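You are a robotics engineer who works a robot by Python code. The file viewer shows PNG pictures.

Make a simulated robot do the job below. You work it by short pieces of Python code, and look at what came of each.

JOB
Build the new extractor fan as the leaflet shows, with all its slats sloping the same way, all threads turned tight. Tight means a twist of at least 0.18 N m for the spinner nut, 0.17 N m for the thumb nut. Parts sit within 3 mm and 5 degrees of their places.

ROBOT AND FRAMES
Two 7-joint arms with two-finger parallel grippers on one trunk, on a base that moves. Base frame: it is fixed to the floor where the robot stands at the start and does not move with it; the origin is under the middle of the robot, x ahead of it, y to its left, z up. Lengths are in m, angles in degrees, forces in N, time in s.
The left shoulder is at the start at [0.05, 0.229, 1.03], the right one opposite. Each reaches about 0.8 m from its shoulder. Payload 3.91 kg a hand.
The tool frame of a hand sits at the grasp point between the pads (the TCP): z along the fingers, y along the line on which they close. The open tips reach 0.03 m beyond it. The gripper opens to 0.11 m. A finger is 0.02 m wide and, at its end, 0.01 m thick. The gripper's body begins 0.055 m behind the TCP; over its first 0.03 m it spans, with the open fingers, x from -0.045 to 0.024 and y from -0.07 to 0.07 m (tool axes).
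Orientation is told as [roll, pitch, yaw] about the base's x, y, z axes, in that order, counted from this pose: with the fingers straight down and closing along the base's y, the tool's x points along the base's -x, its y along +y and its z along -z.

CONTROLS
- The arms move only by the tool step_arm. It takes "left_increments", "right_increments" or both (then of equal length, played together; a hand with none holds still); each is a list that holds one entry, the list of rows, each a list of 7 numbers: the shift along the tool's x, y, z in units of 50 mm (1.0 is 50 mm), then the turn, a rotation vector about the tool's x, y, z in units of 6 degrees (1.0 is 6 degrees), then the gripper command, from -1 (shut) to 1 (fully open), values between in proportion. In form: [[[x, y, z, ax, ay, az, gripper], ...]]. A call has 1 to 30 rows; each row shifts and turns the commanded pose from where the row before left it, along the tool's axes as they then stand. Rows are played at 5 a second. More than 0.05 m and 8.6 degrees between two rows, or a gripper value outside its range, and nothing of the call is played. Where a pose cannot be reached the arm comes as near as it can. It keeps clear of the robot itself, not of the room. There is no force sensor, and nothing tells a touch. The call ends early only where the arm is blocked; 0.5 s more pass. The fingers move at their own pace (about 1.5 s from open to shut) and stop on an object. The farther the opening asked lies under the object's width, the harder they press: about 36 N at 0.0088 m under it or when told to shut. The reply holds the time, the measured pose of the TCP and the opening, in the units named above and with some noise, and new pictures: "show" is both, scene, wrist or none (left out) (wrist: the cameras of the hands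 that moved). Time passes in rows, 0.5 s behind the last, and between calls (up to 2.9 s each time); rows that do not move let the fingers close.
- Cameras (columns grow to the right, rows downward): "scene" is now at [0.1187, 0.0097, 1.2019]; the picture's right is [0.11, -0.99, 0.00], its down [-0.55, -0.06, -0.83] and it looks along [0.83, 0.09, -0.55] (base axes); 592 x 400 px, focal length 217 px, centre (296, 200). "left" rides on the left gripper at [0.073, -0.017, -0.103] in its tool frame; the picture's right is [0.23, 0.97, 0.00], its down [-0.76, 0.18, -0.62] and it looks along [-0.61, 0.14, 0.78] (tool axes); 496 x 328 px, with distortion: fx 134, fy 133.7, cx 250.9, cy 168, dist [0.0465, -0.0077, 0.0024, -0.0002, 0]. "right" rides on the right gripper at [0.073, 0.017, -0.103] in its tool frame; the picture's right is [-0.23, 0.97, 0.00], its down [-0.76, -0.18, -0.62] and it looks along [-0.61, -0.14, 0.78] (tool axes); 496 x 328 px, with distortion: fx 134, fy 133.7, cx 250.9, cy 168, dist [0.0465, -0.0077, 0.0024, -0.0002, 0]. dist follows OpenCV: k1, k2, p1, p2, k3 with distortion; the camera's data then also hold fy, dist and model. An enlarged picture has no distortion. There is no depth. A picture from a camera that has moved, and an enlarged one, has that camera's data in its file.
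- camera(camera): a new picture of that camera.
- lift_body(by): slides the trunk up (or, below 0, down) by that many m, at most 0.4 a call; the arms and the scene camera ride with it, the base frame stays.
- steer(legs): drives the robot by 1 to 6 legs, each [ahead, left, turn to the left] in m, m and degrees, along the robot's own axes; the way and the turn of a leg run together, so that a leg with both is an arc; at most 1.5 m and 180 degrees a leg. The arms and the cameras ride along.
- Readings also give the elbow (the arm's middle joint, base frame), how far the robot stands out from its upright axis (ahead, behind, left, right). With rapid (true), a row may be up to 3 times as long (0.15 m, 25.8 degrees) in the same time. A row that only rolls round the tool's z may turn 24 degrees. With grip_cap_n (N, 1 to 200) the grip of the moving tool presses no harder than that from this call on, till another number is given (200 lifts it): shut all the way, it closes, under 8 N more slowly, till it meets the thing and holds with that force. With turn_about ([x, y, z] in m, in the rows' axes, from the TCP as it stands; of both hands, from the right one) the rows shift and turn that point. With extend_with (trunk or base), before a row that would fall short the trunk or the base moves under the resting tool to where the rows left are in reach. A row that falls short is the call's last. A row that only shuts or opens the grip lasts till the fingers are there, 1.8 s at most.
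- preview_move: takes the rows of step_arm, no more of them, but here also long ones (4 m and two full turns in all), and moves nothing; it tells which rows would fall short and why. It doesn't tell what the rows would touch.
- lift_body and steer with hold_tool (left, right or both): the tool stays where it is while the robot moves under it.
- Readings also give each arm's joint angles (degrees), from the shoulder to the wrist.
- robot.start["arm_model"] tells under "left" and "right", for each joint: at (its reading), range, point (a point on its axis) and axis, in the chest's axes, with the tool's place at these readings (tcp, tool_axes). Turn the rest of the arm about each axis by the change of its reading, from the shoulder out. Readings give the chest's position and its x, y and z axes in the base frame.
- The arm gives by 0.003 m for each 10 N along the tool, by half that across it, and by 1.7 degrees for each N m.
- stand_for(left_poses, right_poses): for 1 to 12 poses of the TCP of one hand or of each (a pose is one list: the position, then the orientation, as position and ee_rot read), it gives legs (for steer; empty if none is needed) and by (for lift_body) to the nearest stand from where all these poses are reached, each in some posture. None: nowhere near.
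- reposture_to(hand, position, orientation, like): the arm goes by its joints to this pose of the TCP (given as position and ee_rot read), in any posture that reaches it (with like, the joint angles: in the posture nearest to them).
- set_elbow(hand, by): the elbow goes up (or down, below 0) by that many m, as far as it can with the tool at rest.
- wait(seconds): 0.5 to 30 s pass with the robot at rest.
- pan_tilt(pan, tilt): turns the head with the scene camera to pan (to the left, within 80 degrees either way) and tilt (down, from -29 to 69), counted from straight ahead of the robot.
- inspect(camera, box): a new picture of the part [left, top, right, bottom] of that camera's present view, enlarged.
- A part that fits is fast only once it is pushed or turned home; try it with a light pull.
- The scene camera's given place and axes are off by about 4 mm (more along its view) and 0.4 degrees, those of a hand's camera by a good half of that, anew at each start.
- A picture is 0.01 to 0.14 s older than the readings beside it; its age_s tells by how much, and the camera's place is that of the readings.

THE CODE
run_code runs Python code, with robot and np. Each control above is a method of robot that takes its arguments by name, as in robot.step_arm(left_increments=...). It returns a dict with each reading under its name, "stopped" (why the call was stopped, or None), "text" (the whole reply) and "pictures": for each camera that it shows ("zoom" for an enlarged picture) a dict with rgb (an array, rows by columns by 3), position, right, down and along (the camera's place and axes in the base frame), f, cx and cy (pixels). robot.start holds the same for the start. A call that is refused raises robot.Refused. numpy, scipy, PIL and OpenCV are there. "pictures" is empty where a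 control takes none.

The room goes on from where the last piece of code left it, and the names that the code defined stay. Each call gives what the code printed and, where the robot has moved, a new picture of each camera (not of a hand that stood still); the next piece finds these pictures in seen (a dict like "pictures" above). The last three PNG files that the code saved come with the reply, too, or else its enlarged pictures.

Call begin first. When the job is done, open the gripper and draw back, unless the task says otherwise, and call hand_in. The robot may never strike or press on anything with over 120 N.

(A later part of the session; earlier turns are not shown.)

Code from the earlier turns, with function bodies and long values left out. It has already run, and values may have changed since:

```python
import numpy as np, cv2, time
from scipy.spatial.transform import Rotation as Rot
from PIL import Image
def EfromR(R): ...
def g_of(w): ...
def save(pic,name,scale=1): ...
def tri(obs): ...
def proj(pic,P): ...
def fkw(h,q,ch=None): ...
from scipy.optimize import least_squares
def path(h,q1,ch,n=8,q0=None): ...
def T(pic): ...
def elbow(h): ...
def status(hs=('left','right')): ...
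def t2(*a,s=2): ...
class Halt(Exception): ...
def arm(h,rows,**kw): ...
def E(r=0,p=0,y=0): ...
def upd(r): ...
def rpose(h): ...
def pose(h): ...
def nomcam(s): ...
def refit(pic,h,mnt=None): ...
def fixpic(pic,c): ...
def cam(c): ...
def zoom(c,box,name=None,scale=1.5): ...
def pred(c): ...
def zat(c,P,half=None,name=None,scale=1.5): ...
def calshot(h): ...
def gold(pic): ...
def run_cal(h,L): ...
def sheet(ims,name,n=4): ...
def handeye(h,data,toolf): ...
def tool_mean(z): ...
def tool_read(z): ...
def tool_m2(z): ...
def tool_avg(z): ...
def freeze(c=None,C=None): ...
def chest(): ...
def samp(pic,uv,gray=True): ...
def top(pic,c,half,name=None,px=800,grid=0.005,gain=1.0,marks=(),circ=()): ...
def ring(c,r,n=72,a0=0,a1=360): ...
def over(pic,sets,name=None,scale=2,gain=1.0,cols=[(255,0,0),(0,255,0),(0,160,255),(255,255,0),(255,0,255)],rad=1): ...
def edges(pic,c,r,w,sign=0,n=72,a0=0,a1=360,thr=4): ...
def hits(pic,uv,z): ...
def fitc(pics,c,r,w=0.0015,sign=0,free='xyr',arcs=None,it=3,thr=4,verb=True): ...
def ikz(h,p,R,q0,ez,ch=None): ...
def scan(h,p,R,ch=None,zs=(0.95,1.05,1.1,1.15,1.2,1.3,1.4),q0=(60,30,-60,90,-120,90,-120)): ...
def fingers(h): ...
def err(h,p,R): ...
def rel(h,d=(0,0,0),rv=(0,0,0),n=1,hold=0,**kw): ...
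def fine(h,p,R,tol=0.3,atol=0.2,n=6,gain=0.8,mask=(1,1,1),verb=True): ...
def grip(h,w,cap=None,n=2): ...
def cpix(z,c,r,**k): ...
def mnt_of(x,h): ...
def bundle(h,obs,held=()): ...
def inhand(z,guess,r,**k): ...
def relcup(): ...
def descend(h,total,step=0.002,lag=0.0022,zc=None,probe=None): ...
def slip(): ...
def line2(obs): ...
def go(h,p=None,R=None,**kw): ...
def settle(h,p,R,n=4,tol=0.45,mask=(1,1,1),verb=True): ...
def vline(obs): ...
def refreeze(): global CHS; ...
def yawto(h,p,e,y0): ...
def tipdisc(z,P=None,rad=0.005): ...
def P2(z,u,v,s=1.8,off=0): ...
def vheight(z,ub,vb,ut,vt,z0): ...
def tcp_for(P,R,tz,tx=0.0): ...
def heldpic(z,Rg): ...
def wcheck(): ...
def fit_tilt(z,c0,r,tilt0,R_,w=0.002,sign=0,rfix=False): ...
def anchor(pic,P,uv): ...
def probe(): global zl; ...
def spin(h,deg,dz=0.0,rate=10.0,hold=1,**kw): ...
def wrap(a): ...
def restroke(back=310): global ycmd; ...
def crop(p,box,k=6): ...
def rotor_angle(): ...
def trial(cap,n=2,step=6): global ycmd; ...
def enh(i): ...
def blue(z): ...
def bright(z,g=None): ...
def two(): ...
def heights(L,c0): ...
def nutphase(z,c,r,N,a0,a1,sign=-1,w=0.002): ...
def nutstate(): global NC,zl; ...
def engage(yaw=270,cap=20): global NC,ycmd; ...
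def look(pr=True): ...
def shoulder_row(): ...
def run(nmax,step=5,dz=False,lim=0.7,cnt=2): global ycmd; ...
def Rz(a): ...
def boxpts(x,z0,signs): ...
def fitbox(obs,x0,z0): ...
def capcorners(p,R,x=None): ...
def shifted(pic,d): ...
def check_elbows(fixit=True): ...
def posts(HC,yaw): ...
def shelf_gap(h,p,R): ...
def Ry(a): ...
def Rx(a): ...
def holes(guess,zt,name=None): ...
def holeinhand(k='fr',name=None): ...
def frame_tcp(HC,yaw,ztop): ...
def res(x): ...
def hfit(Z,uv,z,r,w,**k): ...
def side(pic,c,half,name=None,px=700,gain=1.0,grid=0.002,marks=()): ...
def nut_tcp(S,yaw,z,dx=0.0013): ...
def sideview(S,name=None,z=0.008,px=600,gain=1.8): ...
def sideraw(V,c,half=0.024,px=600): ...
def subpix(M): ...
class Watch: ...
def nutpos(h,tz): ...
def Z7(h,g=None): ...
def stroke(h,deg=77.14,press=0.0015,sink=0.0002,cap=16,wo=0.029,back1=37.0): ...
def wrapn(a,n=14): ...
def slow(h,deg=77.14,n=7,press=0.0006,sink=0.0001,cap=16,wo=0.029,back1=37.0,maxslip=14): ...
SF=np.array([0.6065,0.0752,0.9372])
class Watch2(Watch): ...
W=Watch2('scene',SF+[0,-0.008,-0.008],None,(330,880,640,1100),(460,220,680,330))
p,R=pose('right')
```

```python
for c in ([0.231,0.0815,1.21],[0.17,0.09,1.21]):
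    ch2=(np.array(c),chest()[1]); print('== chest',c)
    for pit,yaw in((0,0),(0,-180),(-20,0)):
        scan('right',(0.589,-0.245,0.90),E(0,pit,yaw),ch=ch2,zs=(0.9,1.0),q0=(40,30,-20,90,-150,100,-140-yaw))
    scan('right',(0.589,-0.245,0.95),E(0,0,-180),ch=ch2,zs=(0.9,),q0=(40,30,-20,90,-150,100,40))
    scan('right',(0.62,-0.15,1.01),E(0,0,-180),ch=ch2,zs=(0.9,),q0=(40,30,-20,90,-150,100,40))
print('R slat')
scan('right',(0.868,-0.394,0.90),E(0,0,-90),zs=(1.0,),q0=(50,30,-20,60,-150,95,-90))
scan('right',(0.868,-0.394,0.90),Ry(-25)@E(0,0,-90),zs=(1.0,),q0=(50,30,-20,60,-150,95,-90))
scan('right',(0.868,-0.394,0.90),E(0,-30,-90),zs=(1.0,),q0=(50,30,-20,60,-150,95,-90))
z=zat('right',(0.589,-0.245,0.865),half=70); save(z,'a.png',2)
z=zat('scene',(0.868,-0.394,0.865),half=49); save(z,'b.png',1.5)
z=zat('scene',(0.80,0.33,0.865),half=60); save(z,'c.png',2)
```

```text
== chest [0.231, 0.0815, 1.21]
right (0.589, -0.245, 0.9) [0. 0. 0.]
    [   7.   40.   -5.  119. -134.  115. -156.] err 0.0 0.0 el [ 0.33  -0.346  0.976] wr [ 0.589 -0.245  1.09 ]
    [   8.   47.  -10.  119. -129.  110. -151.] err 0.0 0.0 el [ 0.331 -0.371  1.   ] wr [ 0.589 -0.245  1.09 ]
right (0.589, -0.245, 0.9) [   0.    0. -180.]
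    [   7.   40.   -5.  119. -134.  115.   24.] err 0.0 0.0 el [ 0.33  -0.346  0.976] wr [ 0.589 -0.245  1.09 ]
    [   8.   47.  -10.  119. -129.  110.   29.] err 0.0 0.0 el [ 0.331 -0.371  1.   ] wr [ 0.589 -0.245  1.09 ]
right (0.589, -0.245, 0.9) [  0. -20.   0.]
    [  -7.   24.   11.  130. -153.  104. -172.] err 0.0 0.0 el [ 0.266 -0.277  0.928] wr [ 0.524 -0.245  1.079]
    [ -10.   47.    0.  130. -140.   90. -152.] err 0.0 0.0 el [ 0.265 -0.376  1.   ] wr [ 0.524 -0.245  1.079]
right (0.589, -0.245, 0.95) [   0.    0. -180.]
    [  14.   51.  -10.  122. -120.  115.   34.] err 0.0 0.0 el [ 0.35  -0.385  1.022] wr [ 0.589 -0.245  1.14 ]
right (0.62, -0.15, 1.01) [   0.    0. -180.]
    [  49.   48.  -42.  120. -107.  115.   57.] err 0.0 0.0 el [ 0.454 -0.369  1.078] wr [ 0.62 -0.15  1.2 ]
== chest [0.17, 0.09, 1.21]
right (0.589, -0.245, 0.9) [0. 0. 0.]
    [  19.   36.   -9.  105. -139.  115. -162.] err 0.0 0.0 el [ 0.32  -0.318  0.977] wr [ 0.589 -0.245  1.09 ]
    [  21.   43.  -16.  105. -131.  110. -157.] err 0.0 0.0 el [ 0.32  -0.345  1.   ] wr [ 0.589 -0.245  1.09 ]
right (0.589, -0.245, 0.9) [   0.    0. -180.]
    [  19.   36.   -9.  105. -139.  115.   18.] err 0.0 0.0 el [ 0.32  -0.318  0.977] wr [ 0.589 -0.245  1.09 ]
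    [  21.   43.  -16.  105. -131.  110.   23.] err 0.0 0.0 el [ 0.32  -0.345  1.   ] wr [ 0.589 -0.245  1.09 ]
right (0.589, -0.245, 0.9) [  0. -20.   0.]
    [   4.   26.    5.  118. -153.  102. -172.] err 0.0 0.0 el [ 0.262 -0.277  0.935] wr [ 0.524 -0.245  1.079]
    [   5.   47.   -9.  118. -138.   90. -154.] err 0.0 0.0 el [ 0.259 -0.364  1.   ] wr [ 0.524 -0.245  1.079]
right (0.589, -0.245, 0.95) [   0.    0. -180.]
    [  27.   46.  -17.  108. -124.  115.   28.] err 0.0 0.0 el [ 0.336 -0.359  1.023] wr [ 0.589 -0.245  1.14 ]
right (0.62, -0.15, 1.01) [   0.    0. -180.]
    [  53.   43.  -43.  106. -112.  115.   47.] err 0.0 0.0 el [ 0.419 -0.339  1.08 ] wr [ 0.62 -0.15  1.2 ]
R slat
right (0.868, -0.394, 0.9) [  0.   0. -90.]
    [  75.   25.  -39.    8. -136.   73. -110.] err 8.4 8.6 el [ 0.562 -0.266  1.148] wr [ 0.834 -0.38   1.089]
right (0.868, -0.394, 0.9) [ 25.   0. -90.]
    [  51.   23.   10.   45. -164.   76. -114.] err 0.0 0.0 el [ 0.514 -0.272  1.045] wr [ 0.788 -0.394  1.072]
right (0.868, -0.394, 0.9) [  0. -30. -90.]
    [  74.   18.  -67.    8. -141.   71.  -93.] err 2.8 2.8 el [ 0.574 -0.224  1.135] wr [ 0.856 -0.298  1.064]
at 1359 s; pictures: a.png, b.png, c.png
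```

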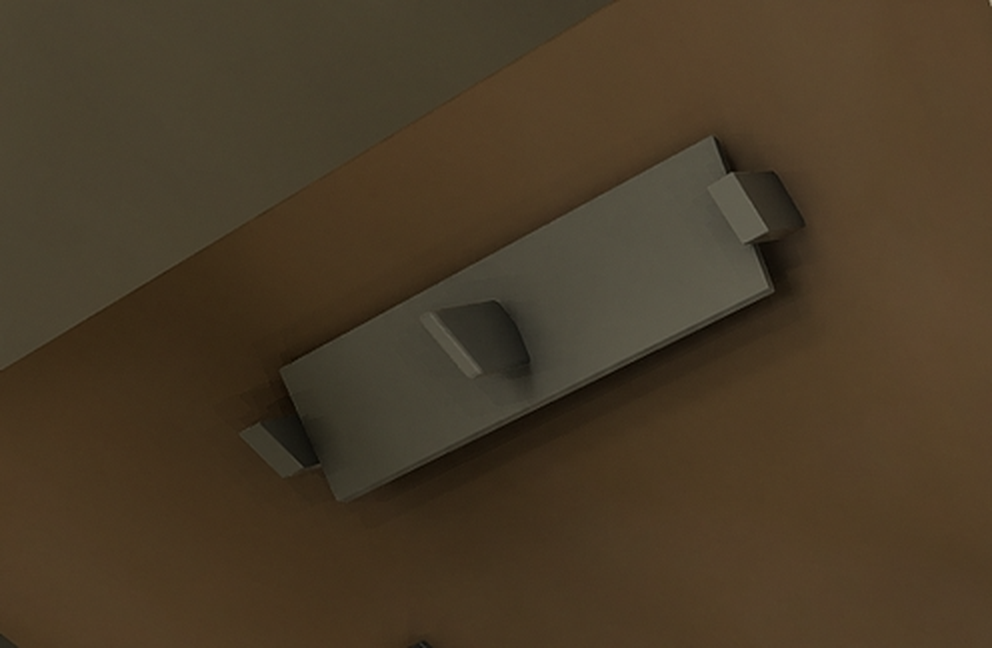

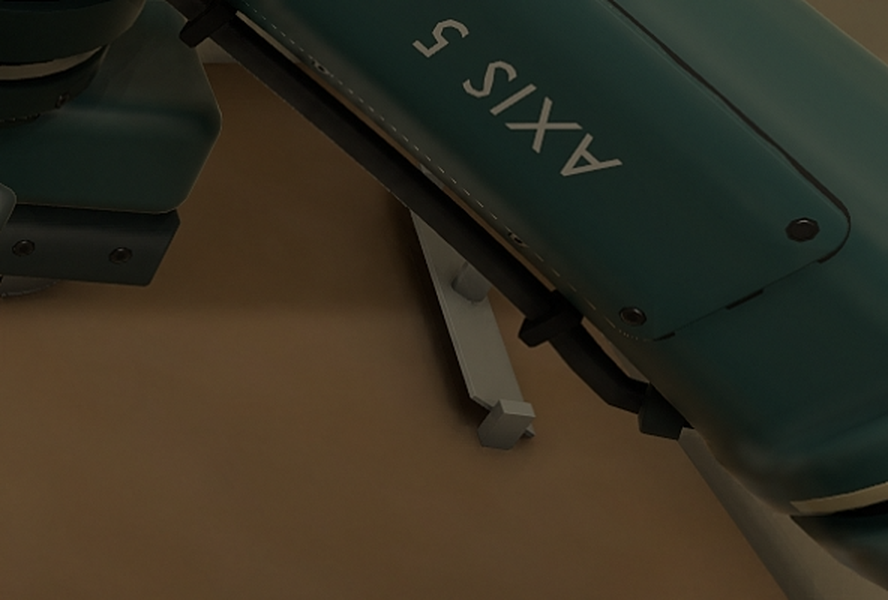

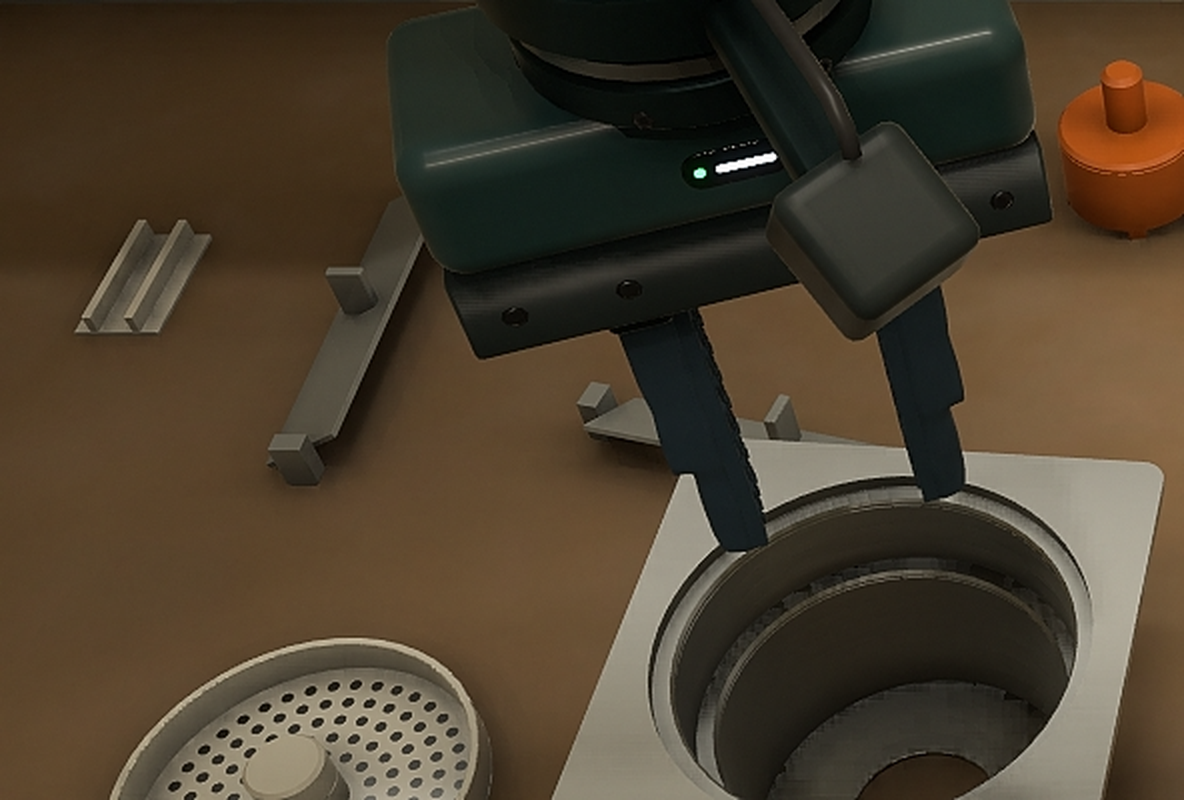

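```python
for P in ((0.68,-0.16,1.0),(0.62,-0.22,0.96),(0.581,-0.245,0.93),(0.581,-0.245,0.895),(0.71,-0.02,1.0),(0.62,-0.01,0.97)):
    scan('right',P,E(0,25,-180),zs=(0.9,),q0=(20,30,-10,120,-150,100,20))
go('right',(0.70,-0.11,1.0),E(0,0,-100),ang=7.5,w=0.024)
go('right',(0.70,-0.13,1.0),E(0,15,-180),ang=7.5); status(('right',))
```

```text
right (0.68, -0.16, 1.0) [   0.   25. -180.]
    [  26.   27.  -14.  124. -151.  115.   28.] err 0.0 0.0 el [ 0.419 -0.283  0.966] wr [ 0.6   -0.16   1.172]
right (0.62, -0.22, 0.96) [   0.   25. -180.]
    [   6.   16.   10.  133. -160.  115.    4.] err 0.0 0.0 el [ 0.333 -0.234  0.915] wr [ 0.54  -0.22   1.132]
right (0.581, -0.245, 0.93) [   0.   25. -180.]
    [  -3.    6.   21.  137. -164.  111.  -10.] err 0.0 0.0 el [ 0.285 -0.188  0.901] wr [ 0.501 -0.245  1.102]
right (0.581, -0.245, 0.895) [   0.   25. -180.]
    [  -8.    6.   20.  133. -164.  103.  -10.] err 0.0 0.0 el [ 0.257 -0.187  0.901] wr [ 0.501 -0.245  1.067]
right (0.71, -0.02, 1.0) [   0.   25. -180.]
    [  40.   14.  -37.  112. -158.  115.   44.] err 0.0 0.0 el [ 0.488 -0.208  0.985] wr [ 0.63  -0.02   1.172]
right (0.62, -0.01, 0.97) [   0.   25. -180.]
    [  38.   24.  -52.  129. -153.  115.   64.] err 0.0 0.0 el [ 0.469 -0.258  0.987] wr [ 0.54  -0.01   1.142]
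right [ 0.6986 -0.1294  0.9995] [ -0.2  14.9 179.9] open 0.0242 J [40.9, 32.3, -30.3, 113.1, -135.3, 115.0, 41.9] el [ 0.467 -0.303  1.019]
chest [0.2311 0.0815 1.2079] hd 8.3 out [0.535, 0.295, 0.461, 0.457] t 1371.2
at 1371 s; pictures: scene, right
```

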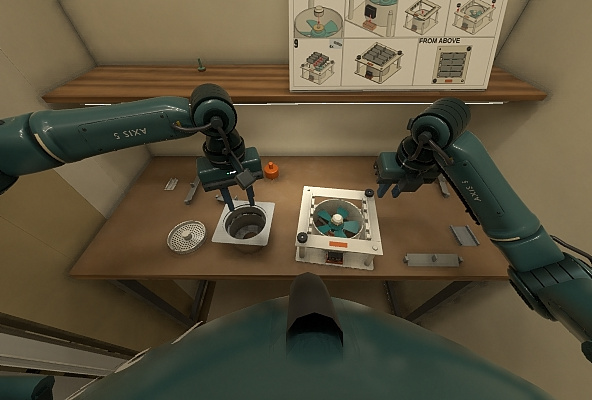

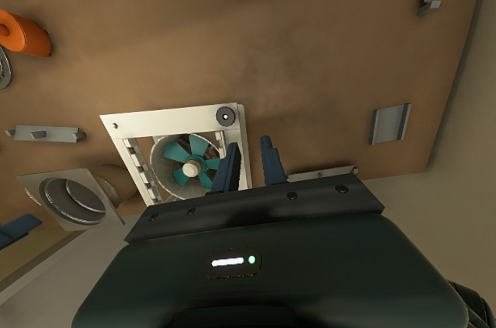

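```python
RS=E(0,25,-180)
go('right',(0.67,-0.19,0.985),RS,step=0.02,chunk=2); 
go('right',(0.62,-0.23,0.955),RS,step=0.02,chunk=2); status(('right',))
Q1=zat('right',(0.589,-0.245,0.865),half=75); save(Q1,'a.png',2)
go('right',(0.572,-0.245,0.925),RS,step=0.02,chunk=2); status(('right',))
Q2=zat('right',(0.589,-0.245,0.865),half=85); save(Q2,'b.png',2)
top(Q2,(0.589,-0.245,0.868),0.08,'c.png',px=1100,grid=0.01,gain=1.6);
```

```text
right [ 0.6194 -0.2279  0.9538] [  0.1  25.1 179.8] open 0.0242 J [4.9, 14.9, 11.5, 132.6, -160.8, 113.6, 2.2] el [ 0.326 -0.231  0.913]
chest [0.2311 0.0815 1.2087] hd 8.3 out [0.479, 0.295, 0.461, 0.37] t 1378.0
right [ 0.5693 -0.2457  0.9262] [   0.2   25.3 -179.7] open 0.0242 J [-12.1, 23.6, 15.9, 138.4, -151.2, 102.4, 7.6] el [ 0.241 -0.275  0.927]
chest [0.2311 0.0815 1.2087] hd 8.3 out [0.479, 0.295, 0.461, 0.421] t 1379.5
at 1379 s; pictures: scene, right, a.png, b.png, c.png
```

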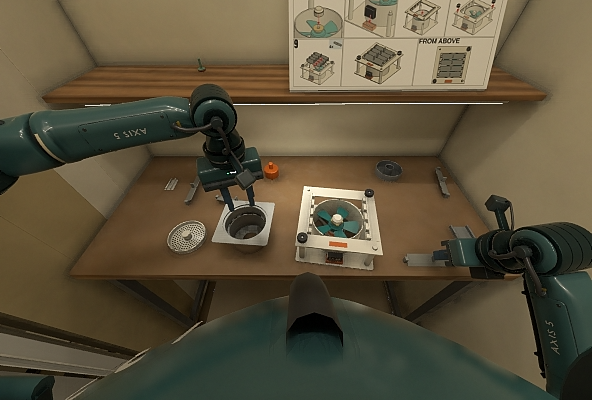

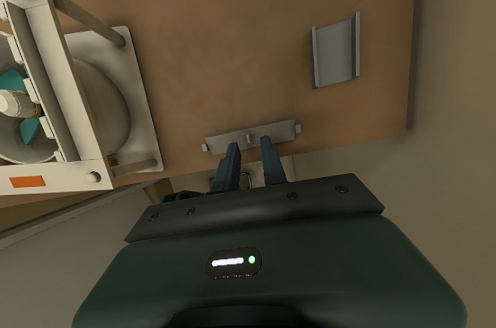

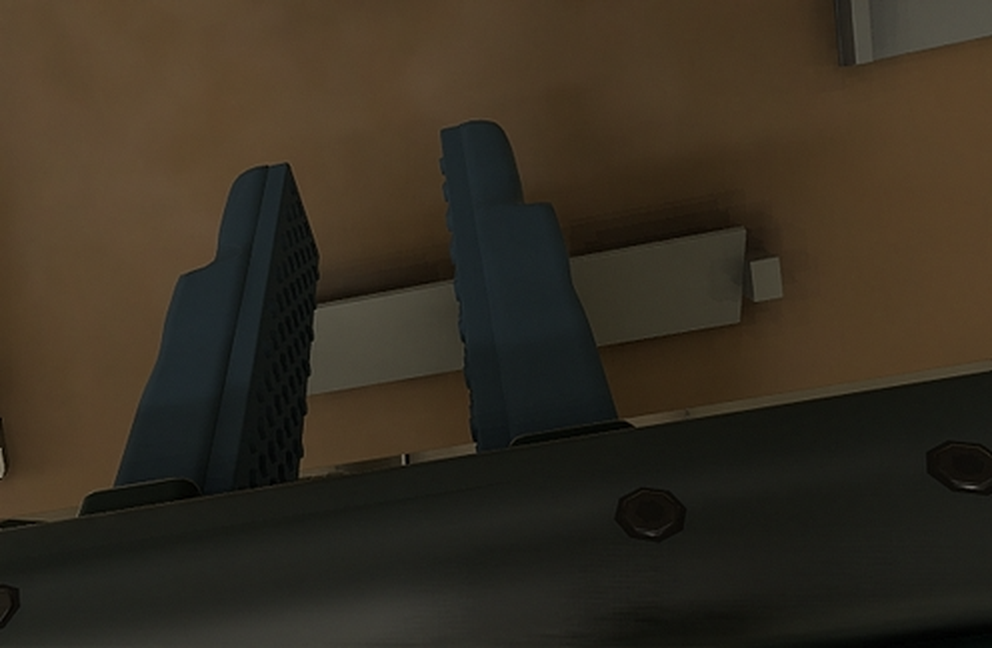

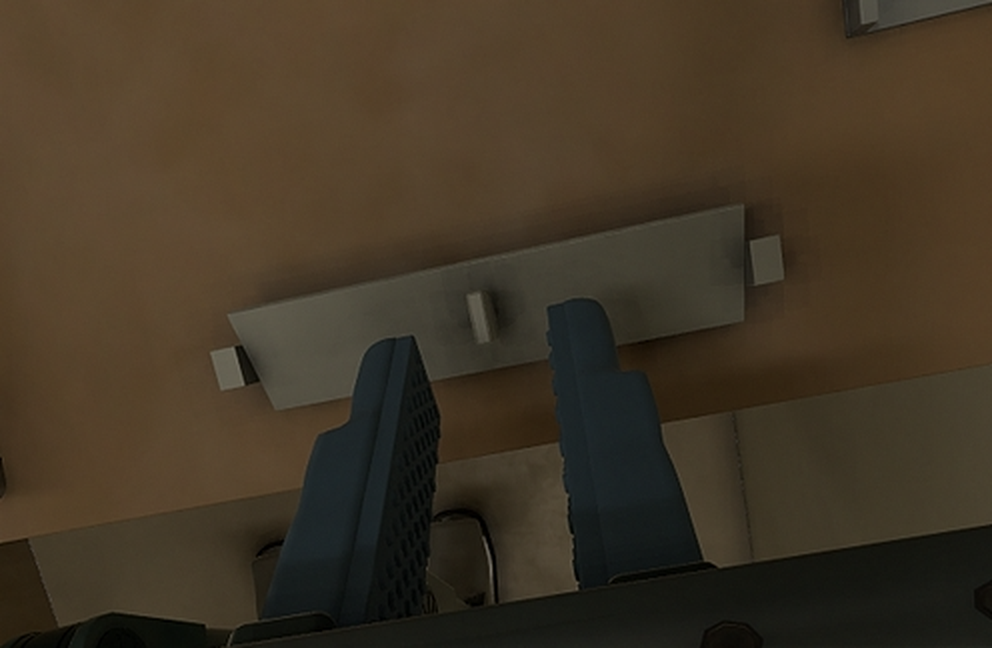

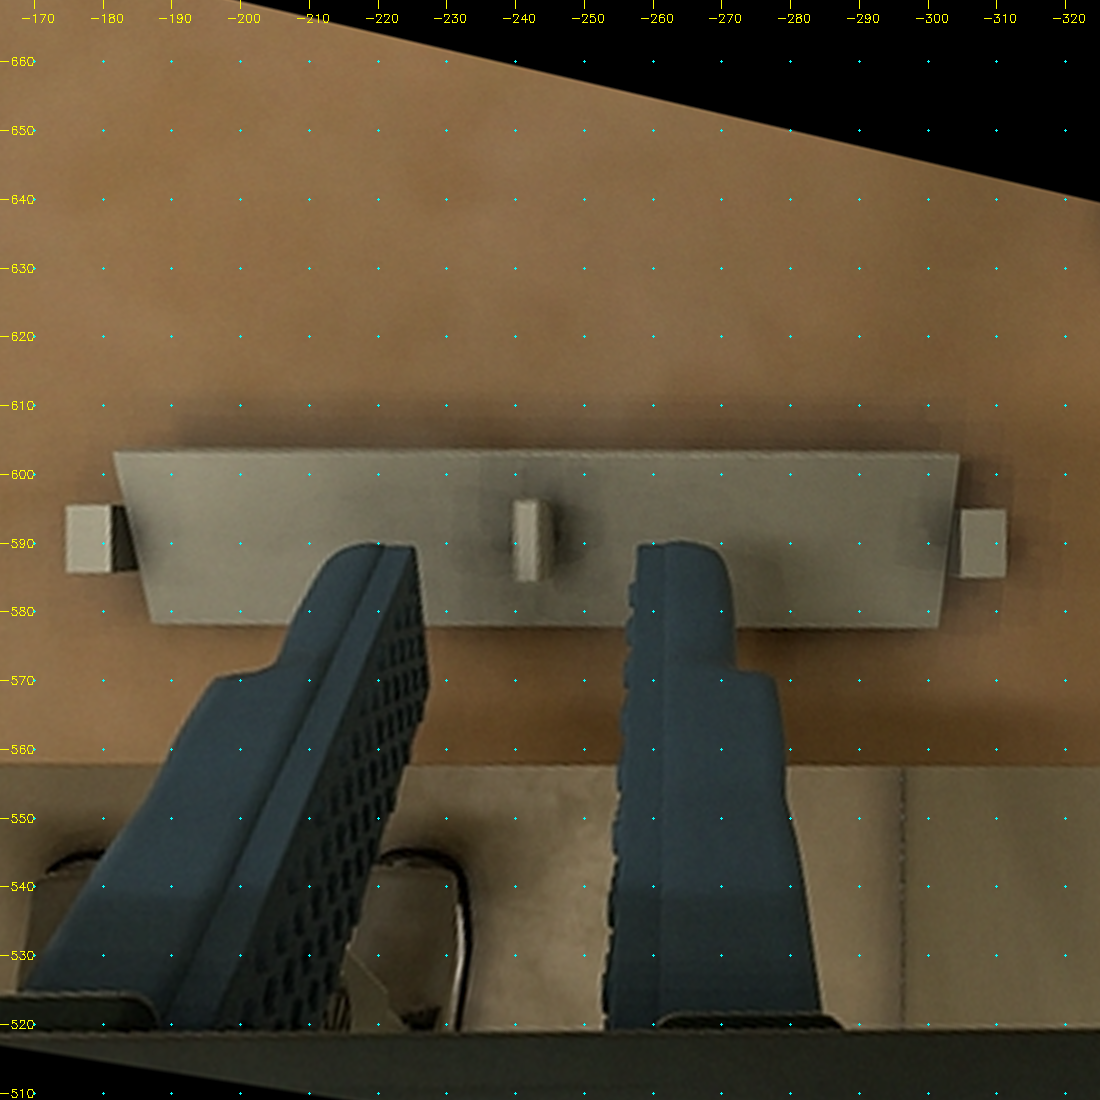

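```python
for n,a,b in(('blk hi in',(749,261),(749,241)),('blk hi out',(778,257),(779,236)),('blk lo out',(782,297),(784,280)),('blk lo in',(753,302),(754,286)),('blade hi',(744,227),(743,205)),('blade lo',(740,322),(744,321))):
    P,e=tri([(Q1,a[0]/2,a[1]/2),(Q2,b[0]/2,b[1]/2)]);print(n,(P*1000).round(1),e)
z=zat('scene',(0.589,-0.22,0.865),half=49); save(z,'a.png',2)
z2=zat('left',(0.589,-0.22,0.865),half=42); save(z2,'b.png',1.5)
```

```text
blk hi in [ 594.9 -304.5  869.2] [0.04, 0.04]
blk hi out [ 594.6 -310.9  869.4] [0.06, 0.06]
blk lo out [ 585.  -310.8  869.8] [0.02, 0.02]
blk lo in [ 585.  -304.2  869.6] [0.01, 0.01]
blade hi [ 602.8 -304.6  867.7] [0.13, 0.13]
blade lo [ 576.9 -304.   856.3] [0.16, 0.16]
at 1379 s; pictures: a.png, b.png
```

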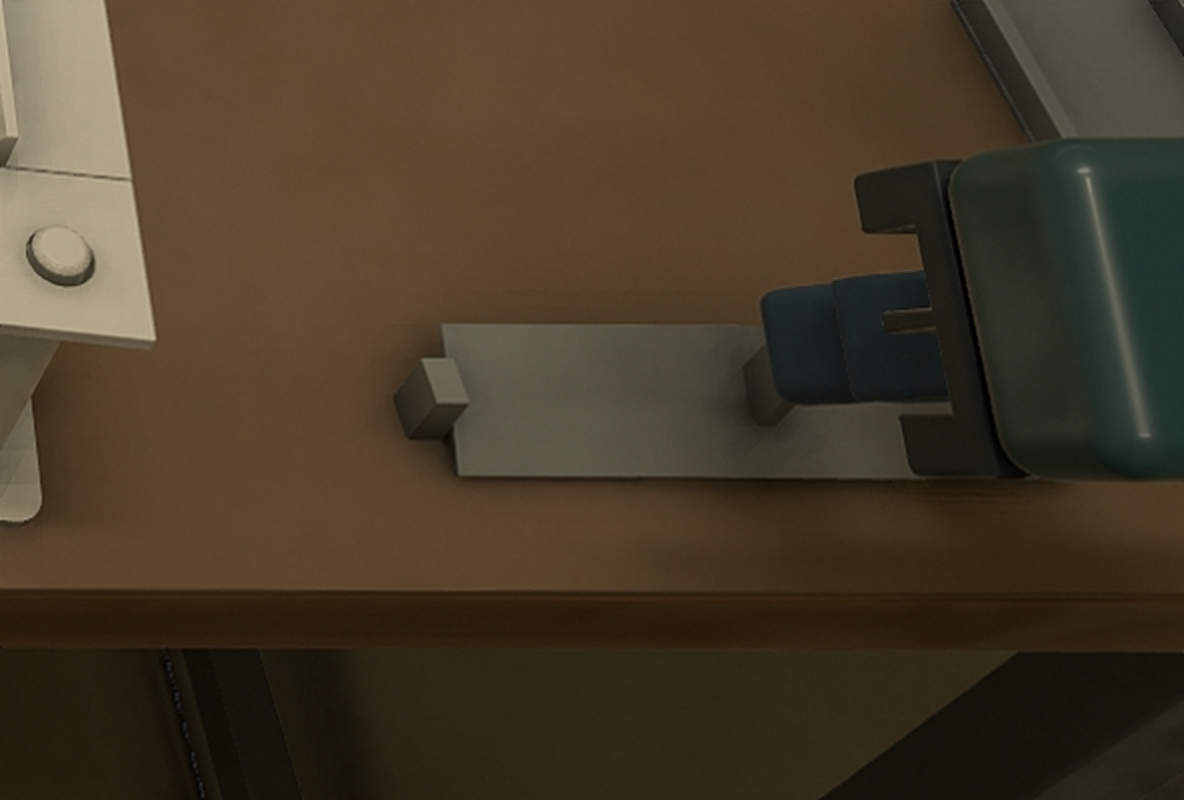

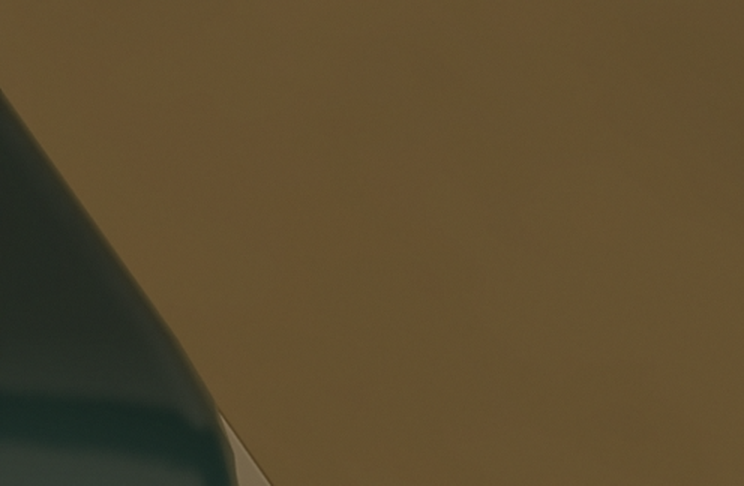

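```python
def rect(x0,x1,y0,y1,z): 
    c=[(x0,y0,z),(x1,y0,z),(x1,y1,z),(x0,y1,z)];return [(c[i],c[(i+1)%4]) for i in range(4)]
SLAT=np.array(rect(-5,5,61.4,67.9,0)+rect(-5,5,-67.9,-61.4,0)+
  [((13,s*61,-1.5),(13,s*22,-1.5)) for s in(1,-1)]+[((-13,s*61,-13.3),(-13,s*22,-13.3)) for s in(1,-1)]+
  [((13,s*61.2,-1.5),(6,s*61.2,-4.7)) for s in(1,-1)]+[((-13,s*61.2,-13.3),(-6,s*61.2,-10.1)) for s in(1,-1)],float)
def Xf(x): return Rot.from_euler('xyz',x[3:6],degrees=True).as_matrix(),np.array(x[:3])
def mpts(M,x,step=1.0,trim=0.6):
    R,t=Xf(x);P=[];D=[]
    for a,b in M:
        L=np.linalg.norm(b-a);n=int(np.clip(L/step,4,12))
        for s in np.linspace(trim/L,1-trim/L,n): P.append(a+(b-a)*s);D.append((b-a)/L)
    return (np.array(P)@R.T+t)/1000,np.array(D)@R.T
def efit(pics,M,x0,free=(0,1,5),ws=(2.5,1.2,0.6),thr=0.8,verb=True,prior=None):
    """fit a wire model (mm) to edges; x = u,v,z (mm), roll,pitch,yaw"""
    x=np.array(x0,float);free=list(free)
    for w in ws:
        obs=[]
        for pic in pics:
            P,D=mpts(M,x);uv=proj(pic,P);t=proj(pic,P+D*0.001)-uv;t/=np.linalg.norm(t,axis=1)[:,None];nn=np.c_[-t[:,1],t[:,0]]
            k=pic['f']/((P-pic['position'])@pic['along'])/1000
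            s=np.linspace(-1,1,41)*w;Q=uv[:,None]+nn[:,None]*(k[:,None]*s)[...,None]
            I=sum(samp(pic,Q+t[:,None]*o) for o in(-1,0,1))/3;I=np.log(I+8)*60;I=cv2.GaussianBlur(I,(7,1),1.2)
            g=np.linalg.norm(np.gradient(I,axis=1),axis=2)/(k[:,None]*(s[1]-s[0]));g=g*np.exp(-0.5*(s/w)**2)
            j=np.argmax(g[:,2:-2],1)+2;H,Wd=pic['rgb'].shape[:2];i=np.arange(len(P))
            ok=(g[i,j]>thr)&(j>2)&(j<38)&(Q.min((1,2))>2)&(Q[...,0].max(1)<Wd-2)&(Q[...,1].max(1)<H-2)
            obs.append((pic,ok,Q[i,j],nn,k))
        def res(y):
            xx=x.copy();xx[free]=y;P,_=mpts(M,xx)
            r=[(((proj(pic,P)-q)*nn).sum(1)/k)[ok] for pic,ok,q,nn,k in obs]
            if prior is not None: r.append(((xx-np.array(x0))/np.array(prior))[free]*0.2)
            return np.concatenate(r)
        s=least_squares(res,x[free],loss='cauchy',f_scale=w/5);x[free]=s.x
    if verb: print('fit',x.round(2),'n',[int(o[1].sum()) for o in obs],'of',len(P),'mad',np.median(np.abs(s.fun)).round(3))
    return x
def show(pic,sets,name,gain=1.6,scale=2): return over(pic,[mpts(M,x)[0] for M,x in sets],name,scale,gain)
xF=efit([Q2],SLAT,[590.3,-243,869.5,0,0,-0.25],free=(0,1,2,5)); xF2=efit([Q1,Q2],SLAT,xF,free=(0,1,2,5))
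show(Q2,[(SLAT,xF)],'a.png');
```

```text
fit [ 590.25 -243.14  869.21    0.      0.     -0.25] n [140] of 140 mad 0.134
fit [ 590.24 -243.22  869.46    0.      0.     -0.31] n [136, 140] of 140 mad 0.16
at 1379 s; pictures: a.png
```

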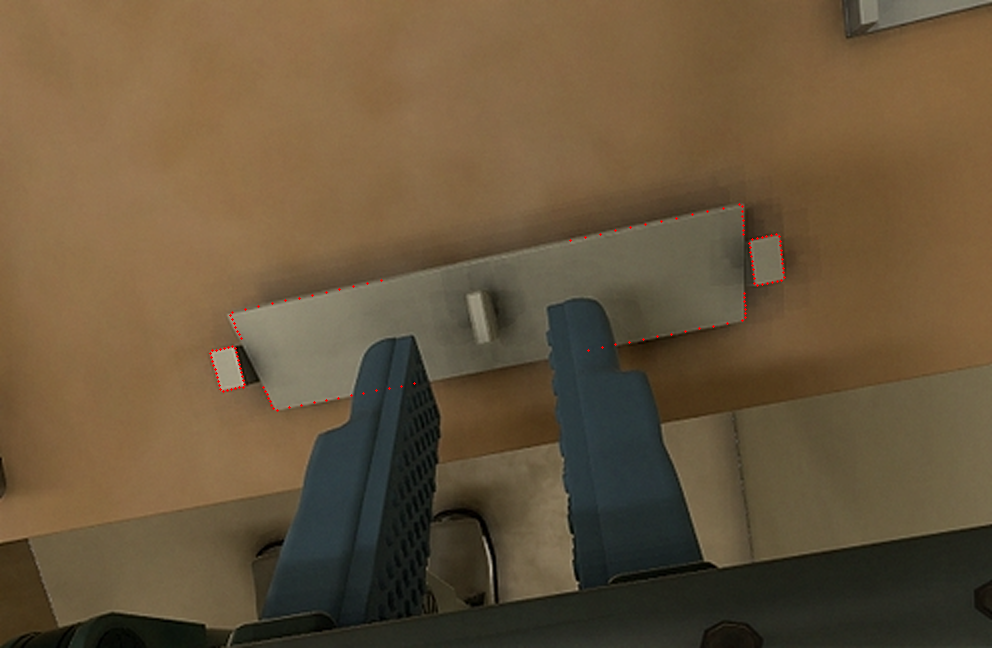

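```python
def slat_grasp(x,lean=25,flip=180,tipx=2.0,tipz=-4.0):
    """tool pose for the tab; lean>0: wrist toward the low edge"""
    R,t=Xf(x);Rt=R@(E(0,lean,180) if flip else E(0,-lean,0))
    return (t+R@[tipx,0,tipz])/1000-Rt[:,2]*0.029,Rt
p,R=slat_grasp(xF);print(p,EfromR(R))
go('right',p+[0,0,0.018],R,w=0.018,step=0.01,chunk=2); settle('right',p+[0,0,0.018],R,n=2)
go('right',p+[0,0,0.001],R,step=0.006,chunk=2); settle('right',p,R)
Q3=zat('right',xF[:3]/1000,half=95); xF3=efit([Q3],SLAT,xF,free=(0,1,2,5)); show(Q3,[(SLAT,xF3)],'a.png')
print(slat_grasp(xF3)[0]-pose('right')[0]); status(('right',))
z=zat('scene',(0.589,-0.22,0.865),half=49); save(z,'b.png',1.5)
```

```text
[ 0.58   -0.2431  0.8915] [  0.      25.     179.7501]
settle 1 [-0.99 -0.25  0.48] [0.28 0.16 0.01]
settle 1 [-0.31 -0.18 -0.13] [-0.23 -0.11  0.  ]
fit [ 590.07 -242.91  868.48    0.      0.     -0.32] n [139] of 140 mad 0.133
[-0.0005  0.0001 -0.0009]
right [ 0.5803 -0.2429  0.8916] [ -0.3  24.9 179.6] open 0.0184 J [-15.4, 31.0, 9.2, 133.1, -150.5, 91.5, 15.0] el [ 0.231 -0.309  0.947]
chest [0.2311 0.0815 1.209 ] hd 8.3 out [0.479, 0.295, 0.461, 0.458] t 1384.1
at 1384 s; pictures: scene, right, a.png, b.png
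```

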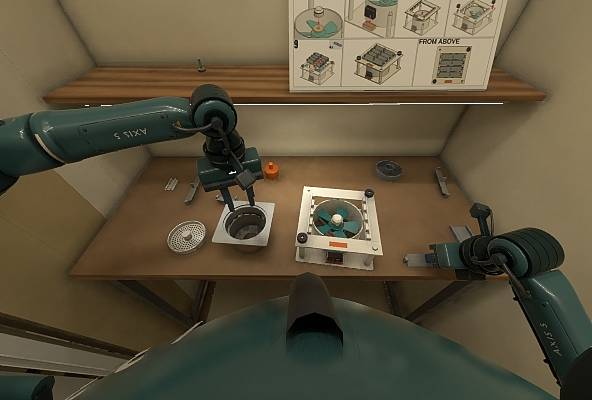

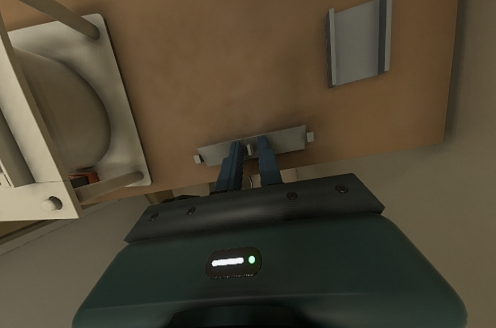

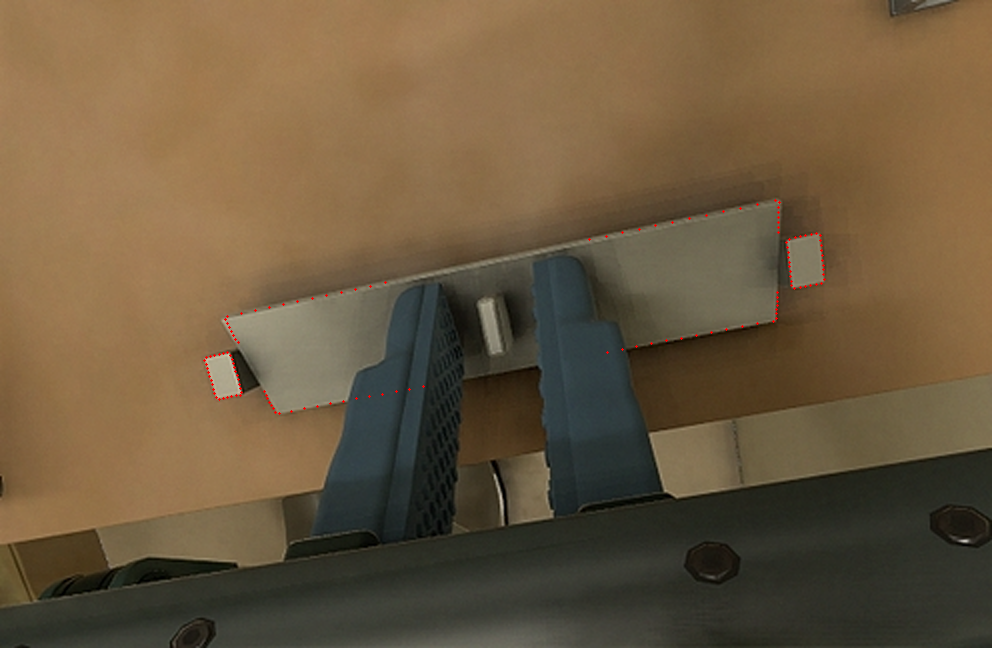

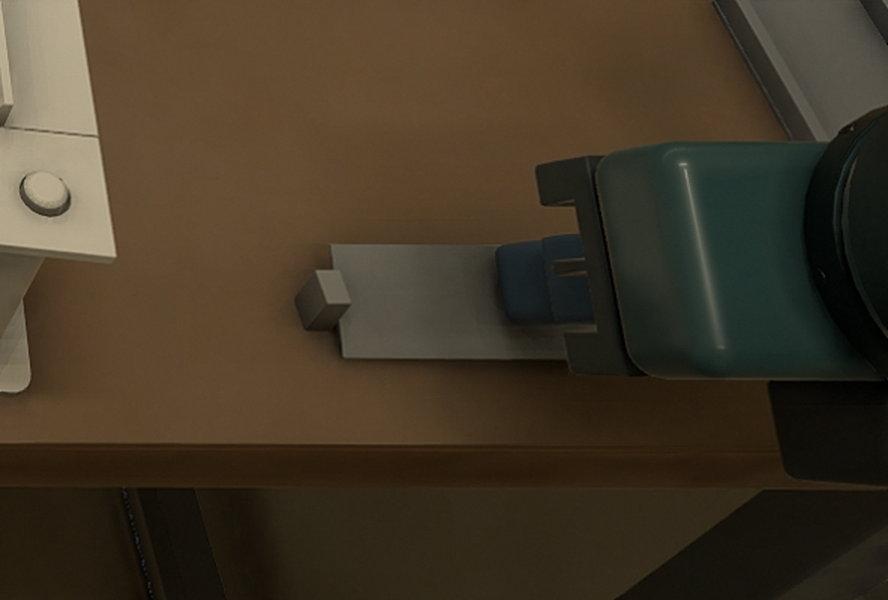

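```python
grip('right',0,cap=25,n=5)
def slat_now(h,T): 
    p,R=pose(h);Rs,ts=R@T[0],(p+R@T[1])*1000;return np.r_[ts,Rot.from_matrix(Rs).as_euler('xyz',degrees=True)]
def slat_T(x,tool): 
    p,R=tool;Rs,t=Xf(x);return R.T@Rs,R.T@(t/1000-p)
def slat_look(h,T,name=None,free=(0,1,2,5),half=95):
    x0=slat_now(h,T);Z=zat(h,x0[:3]/1000,half=half);x=efit([Z],SLAT,x0,free=free);print('  change',(x-x0).round(2))
    if name: show(Z,[(SLAT,x)],name)
    return slat_T(x,Z['tool']),x,Z
TF=slat_T(xF3,Q3['tool']); TF,x,Z=slat_look('right',TF)
p,R=pose('right'); go('right',p+[0,0,0.02],R,step=0.01)
TF,x,Z=slat_look('right',TF)
go('right',(0.63,-0.23,0.96),R,step=0.02,chunk=2)
go('right',(0.68,-0.20,1.0),R,step=0.02,chunk=2)
go('right',(0.705,-0.022,1.0),Rz(-7)@R,step=0.025,chunk=3); status(('right',))
TF,x,Z=slat_look('right',TF,'a.png')
Fz=zat('right',(0.69,-0.017,0.938),half=120); top(Fz,(0.69,-0.017,0.939),0.09,'b.png',px=1100,grid=0.01);
```

```text
opening 0.003
fit [ 589.77 -243.21  868.63   -0.11   -0.01   -0.21] n [138] of 140 mad 0.119
  change [-0.11 -0.18 -0.27  0.    0.    0.11]
fit [ 590.52 -242.76  888.42    0.02   -0.     -0.25] n [140] of 140 mad 0.115
  change [0.01 0.07 0.   0.   0.   0.09]
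right [ 0.7044 -0.0205  0.999 ] [  0.3  24.9 172.9] open 0.003 J [45.3, 18.3, -44.9, 112.5, -152.6, 114.9, 58.7] el [ 0.503 -0.234  1.007]
chest [0.2311 0.0815 1.2081] hd 8.3 out [0.515, 0.295, 0.461, 0.38] t 1395.3
fit [714.07 -22.05 975.55  -0.49   0.02  -7.13] n [138] of 140 mad 0.122
  change [ 0.09 -0.02 -0.03  0.    0.   -0.02]
at 1395 s; pictures: scene, right, a.png, b.png
```

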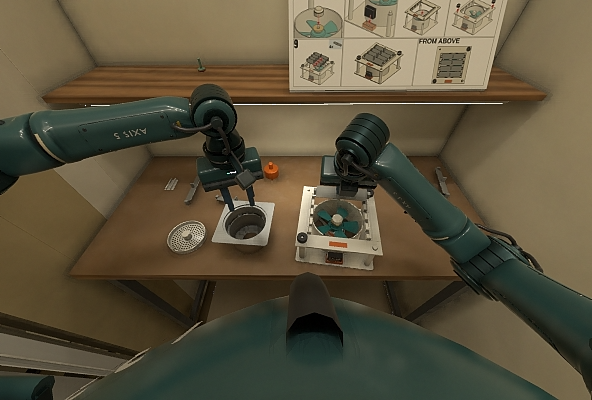

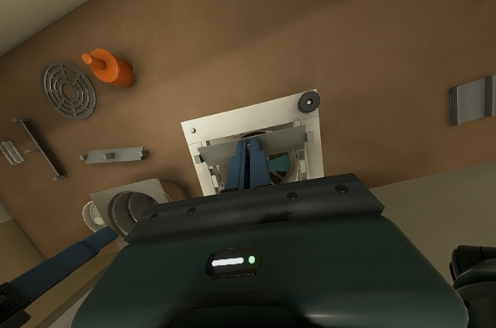

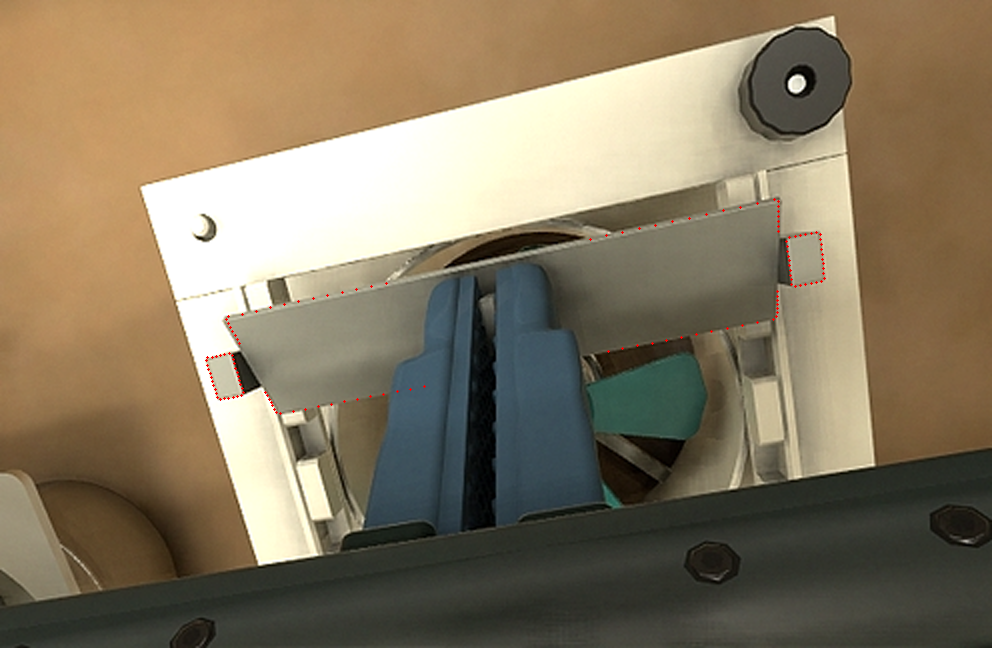

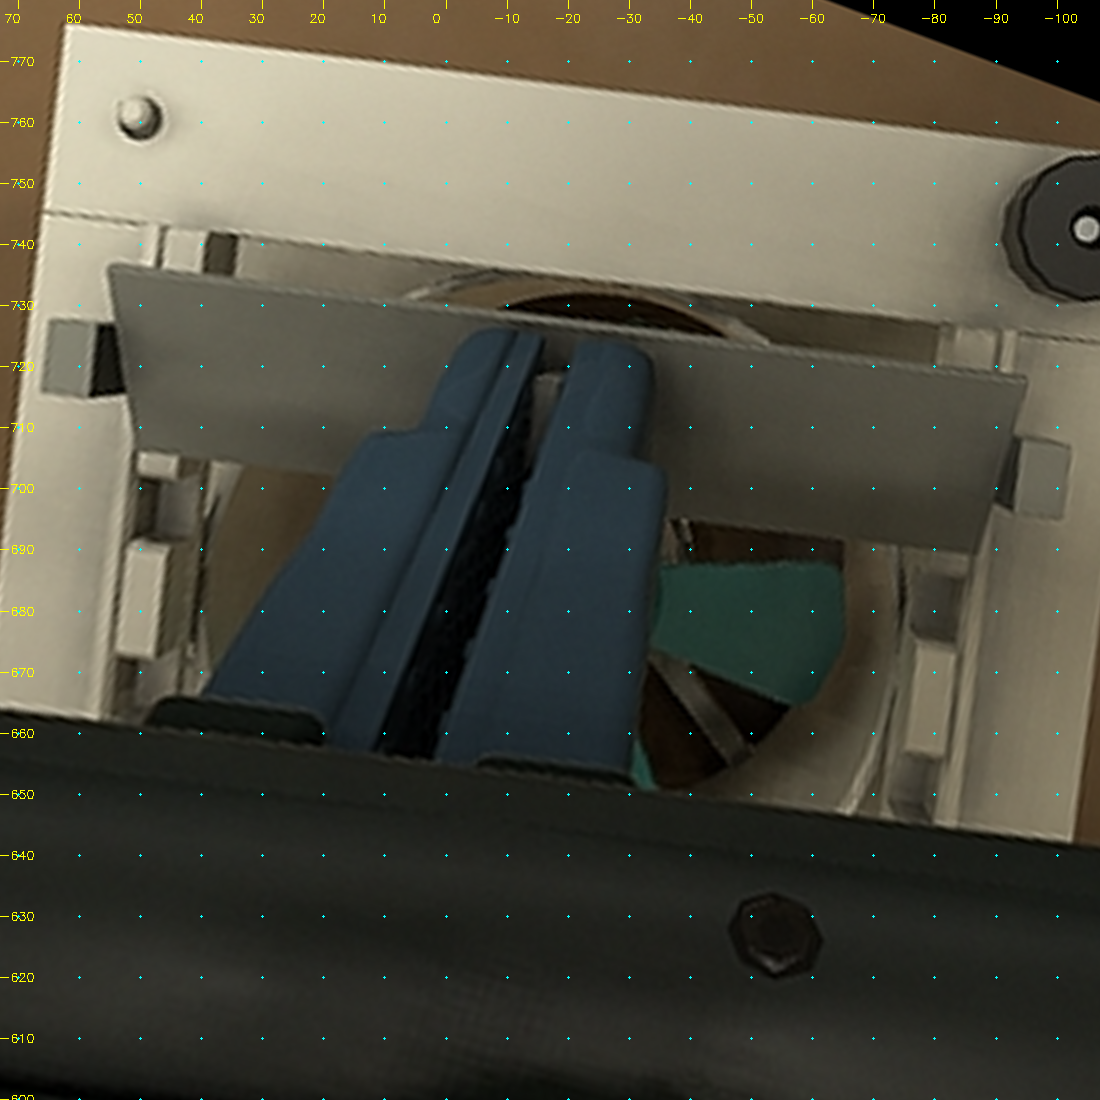

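```python
def segs(a,b,n): a=np.array(a,float);b=np.array(b,float);return [(a+(b-a)*i/n,a+(b-a)*(i+1)/n) for i in range(n)]
FRB=np.array(segs((95,-60,0),(95,92,0),4)+segs((62,-56,0),(62,56,0),2)+segs((-5,95,0),(92,95,0),3)+segs((-5,-95,0),(64,-95,0),3)+[((62,75,0),(62,93,0)),((62,-75,0),(62,-93,0))],float)
TEETH=np.array(sum([rect(s-8.6,s+8.6,a*62.2,a*68.6,10) for s in(-30,0,30) for a in(1,-1)],[]),float)
xH=efit([Z],FRB,[675,-15.5,929,0,0,-7.2],free=(0,1,2,5),ws=(3,1.5,0.7))
xH2=efit([Fz],FRB,xH,free=(0,1,2,5),ws=(1.5,0.7))
show(Z,[(FRB,xH),(TEETH,xH)],'a.png',gain=1.0);
```

```text
fit [673.19 -14.54 928.79   0.     0.    -7.16] n [168] of 168 mad 0.051
fit [673.15 -14.59 928.92   0.     0.    -7.18] n [168] of 168 mad 0.071
at 1395 s; pictures: a.png
```

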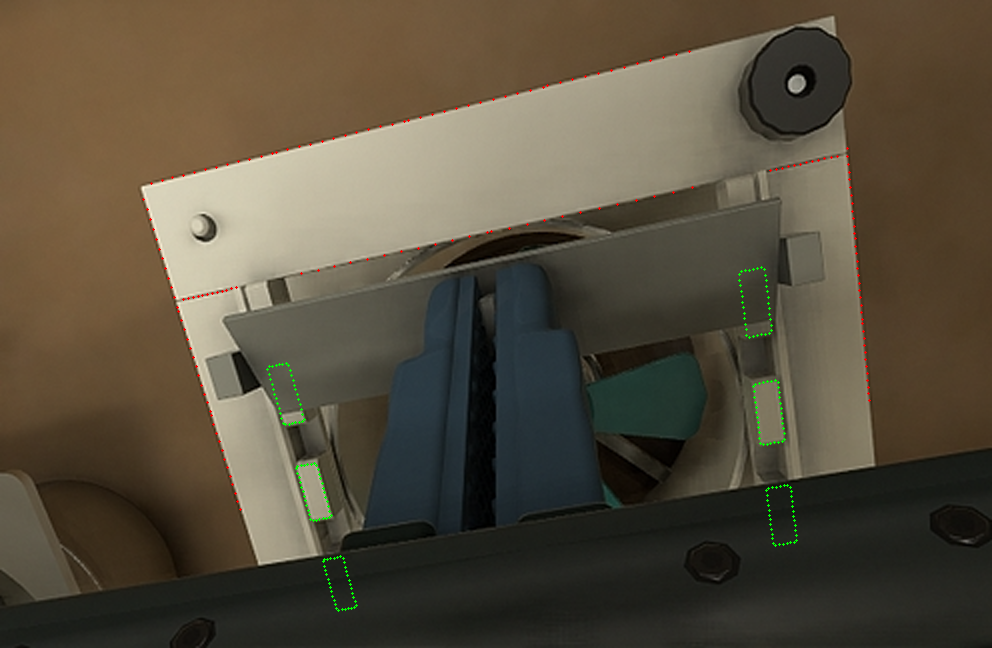

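```python
def tool_for(T,x):
    Rs,t=Xf(x);R=Rs@T[0].T;return t/1000-R@T[1],R
def slot_x(xH,s,dz): 
    R,t=Xf(xH);return np.r_[t+R@[s,0,dz],0,0,xH[5]]
def relx(x,xH):
    R,t=Xf(xH);return np.r_[R.T@(x[:3]-t),x[3:5],wrap(x[5]-xH[5])]
def both(h,T,xH,M,name=None,half=100):
    x0=slat_now(h,T);Z=zat(h,x0[:3]/1000,half=half)
    x=efit([Z],SLAT,x0,free=(0,1,2,5),ws=(1.5,0.8,0.5),verb=False);xh=efit([Z],M,xH,free=(0,1,2,5),ws=(2.5,1.2,0.6),verb=False)
    print('slat in frame',relx(x,xh).round(2),'inhand',(x-x0)[[0,1,2,5]].round(2),'frame',xh[[0,1,2,5]].round(2))
    if name: show(Z,[(SLAT,x),(M,xh)],name,gain=1.2)
    return x,xh,Z
def lineup(h,T,xH,M,s,dz=31,n=4,name='a.png'):
    p,R=tool_for(T,slot_x(xH,s,dz)); go(h,p,R,step=0.01); rel(h,hold=1)
    for i in range(n):
        x,xH,Z=both(h,T,xH,M,name); r=relx(x,xH)
        if abs(r[0]-s)<0.45 and abs(r[1])<0.5 and abs(r[5])<0.2 and abs(r[3])<0.35 or i==n-1: break
        T=slat_T(x,Z['tool']);p,R=tool_for(T,slot_x(xH,s,dz));e,a=err(h,p,R)
        if np.abs(e).max()>6 or np.abs(a).max()>3: raise Halt('far')
        rel(h,e/1000*0.7,a*0.7,hold=2)
    return slat_T(x,Z['tool']),xH
TF,xH=lineup('right',TF,xH,FRB,45); status(('right',))
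z=zat('scene',(0.70,-0.02,0.94),half=55); save(z,'b.png',2)
```

```text
slat in frame [43.93 -0.58 29.49  0.03  0.12 -0.1 ] inhand [-0.04  0.   -0.11  0.  ] frame [673.25 -14.93 928.56  -7.18]
slat in frame [44.81 -0.32 30.96  0.11  0.04 -0.07] inhand [ 0.    0.02 -0.01  0.01] frame [673.28 -14.82 928.61  -7.19]
right [ 0.7081 -0.0195  0.9831] [ -0.4  24.8 172.4] open 0.003 J [47.1, 21.8, -50.0, 111.3, -149.2, 109.5, 63.0] el [ 0.503 -0.248  1.019]
chest [0.2311 0.0815 1.2093] hd 8.3 out [0.518, 0.295, 0.461, 0.398] t 1397.4
at 1397 s; pictures: scene, right, a.png, b.png
```

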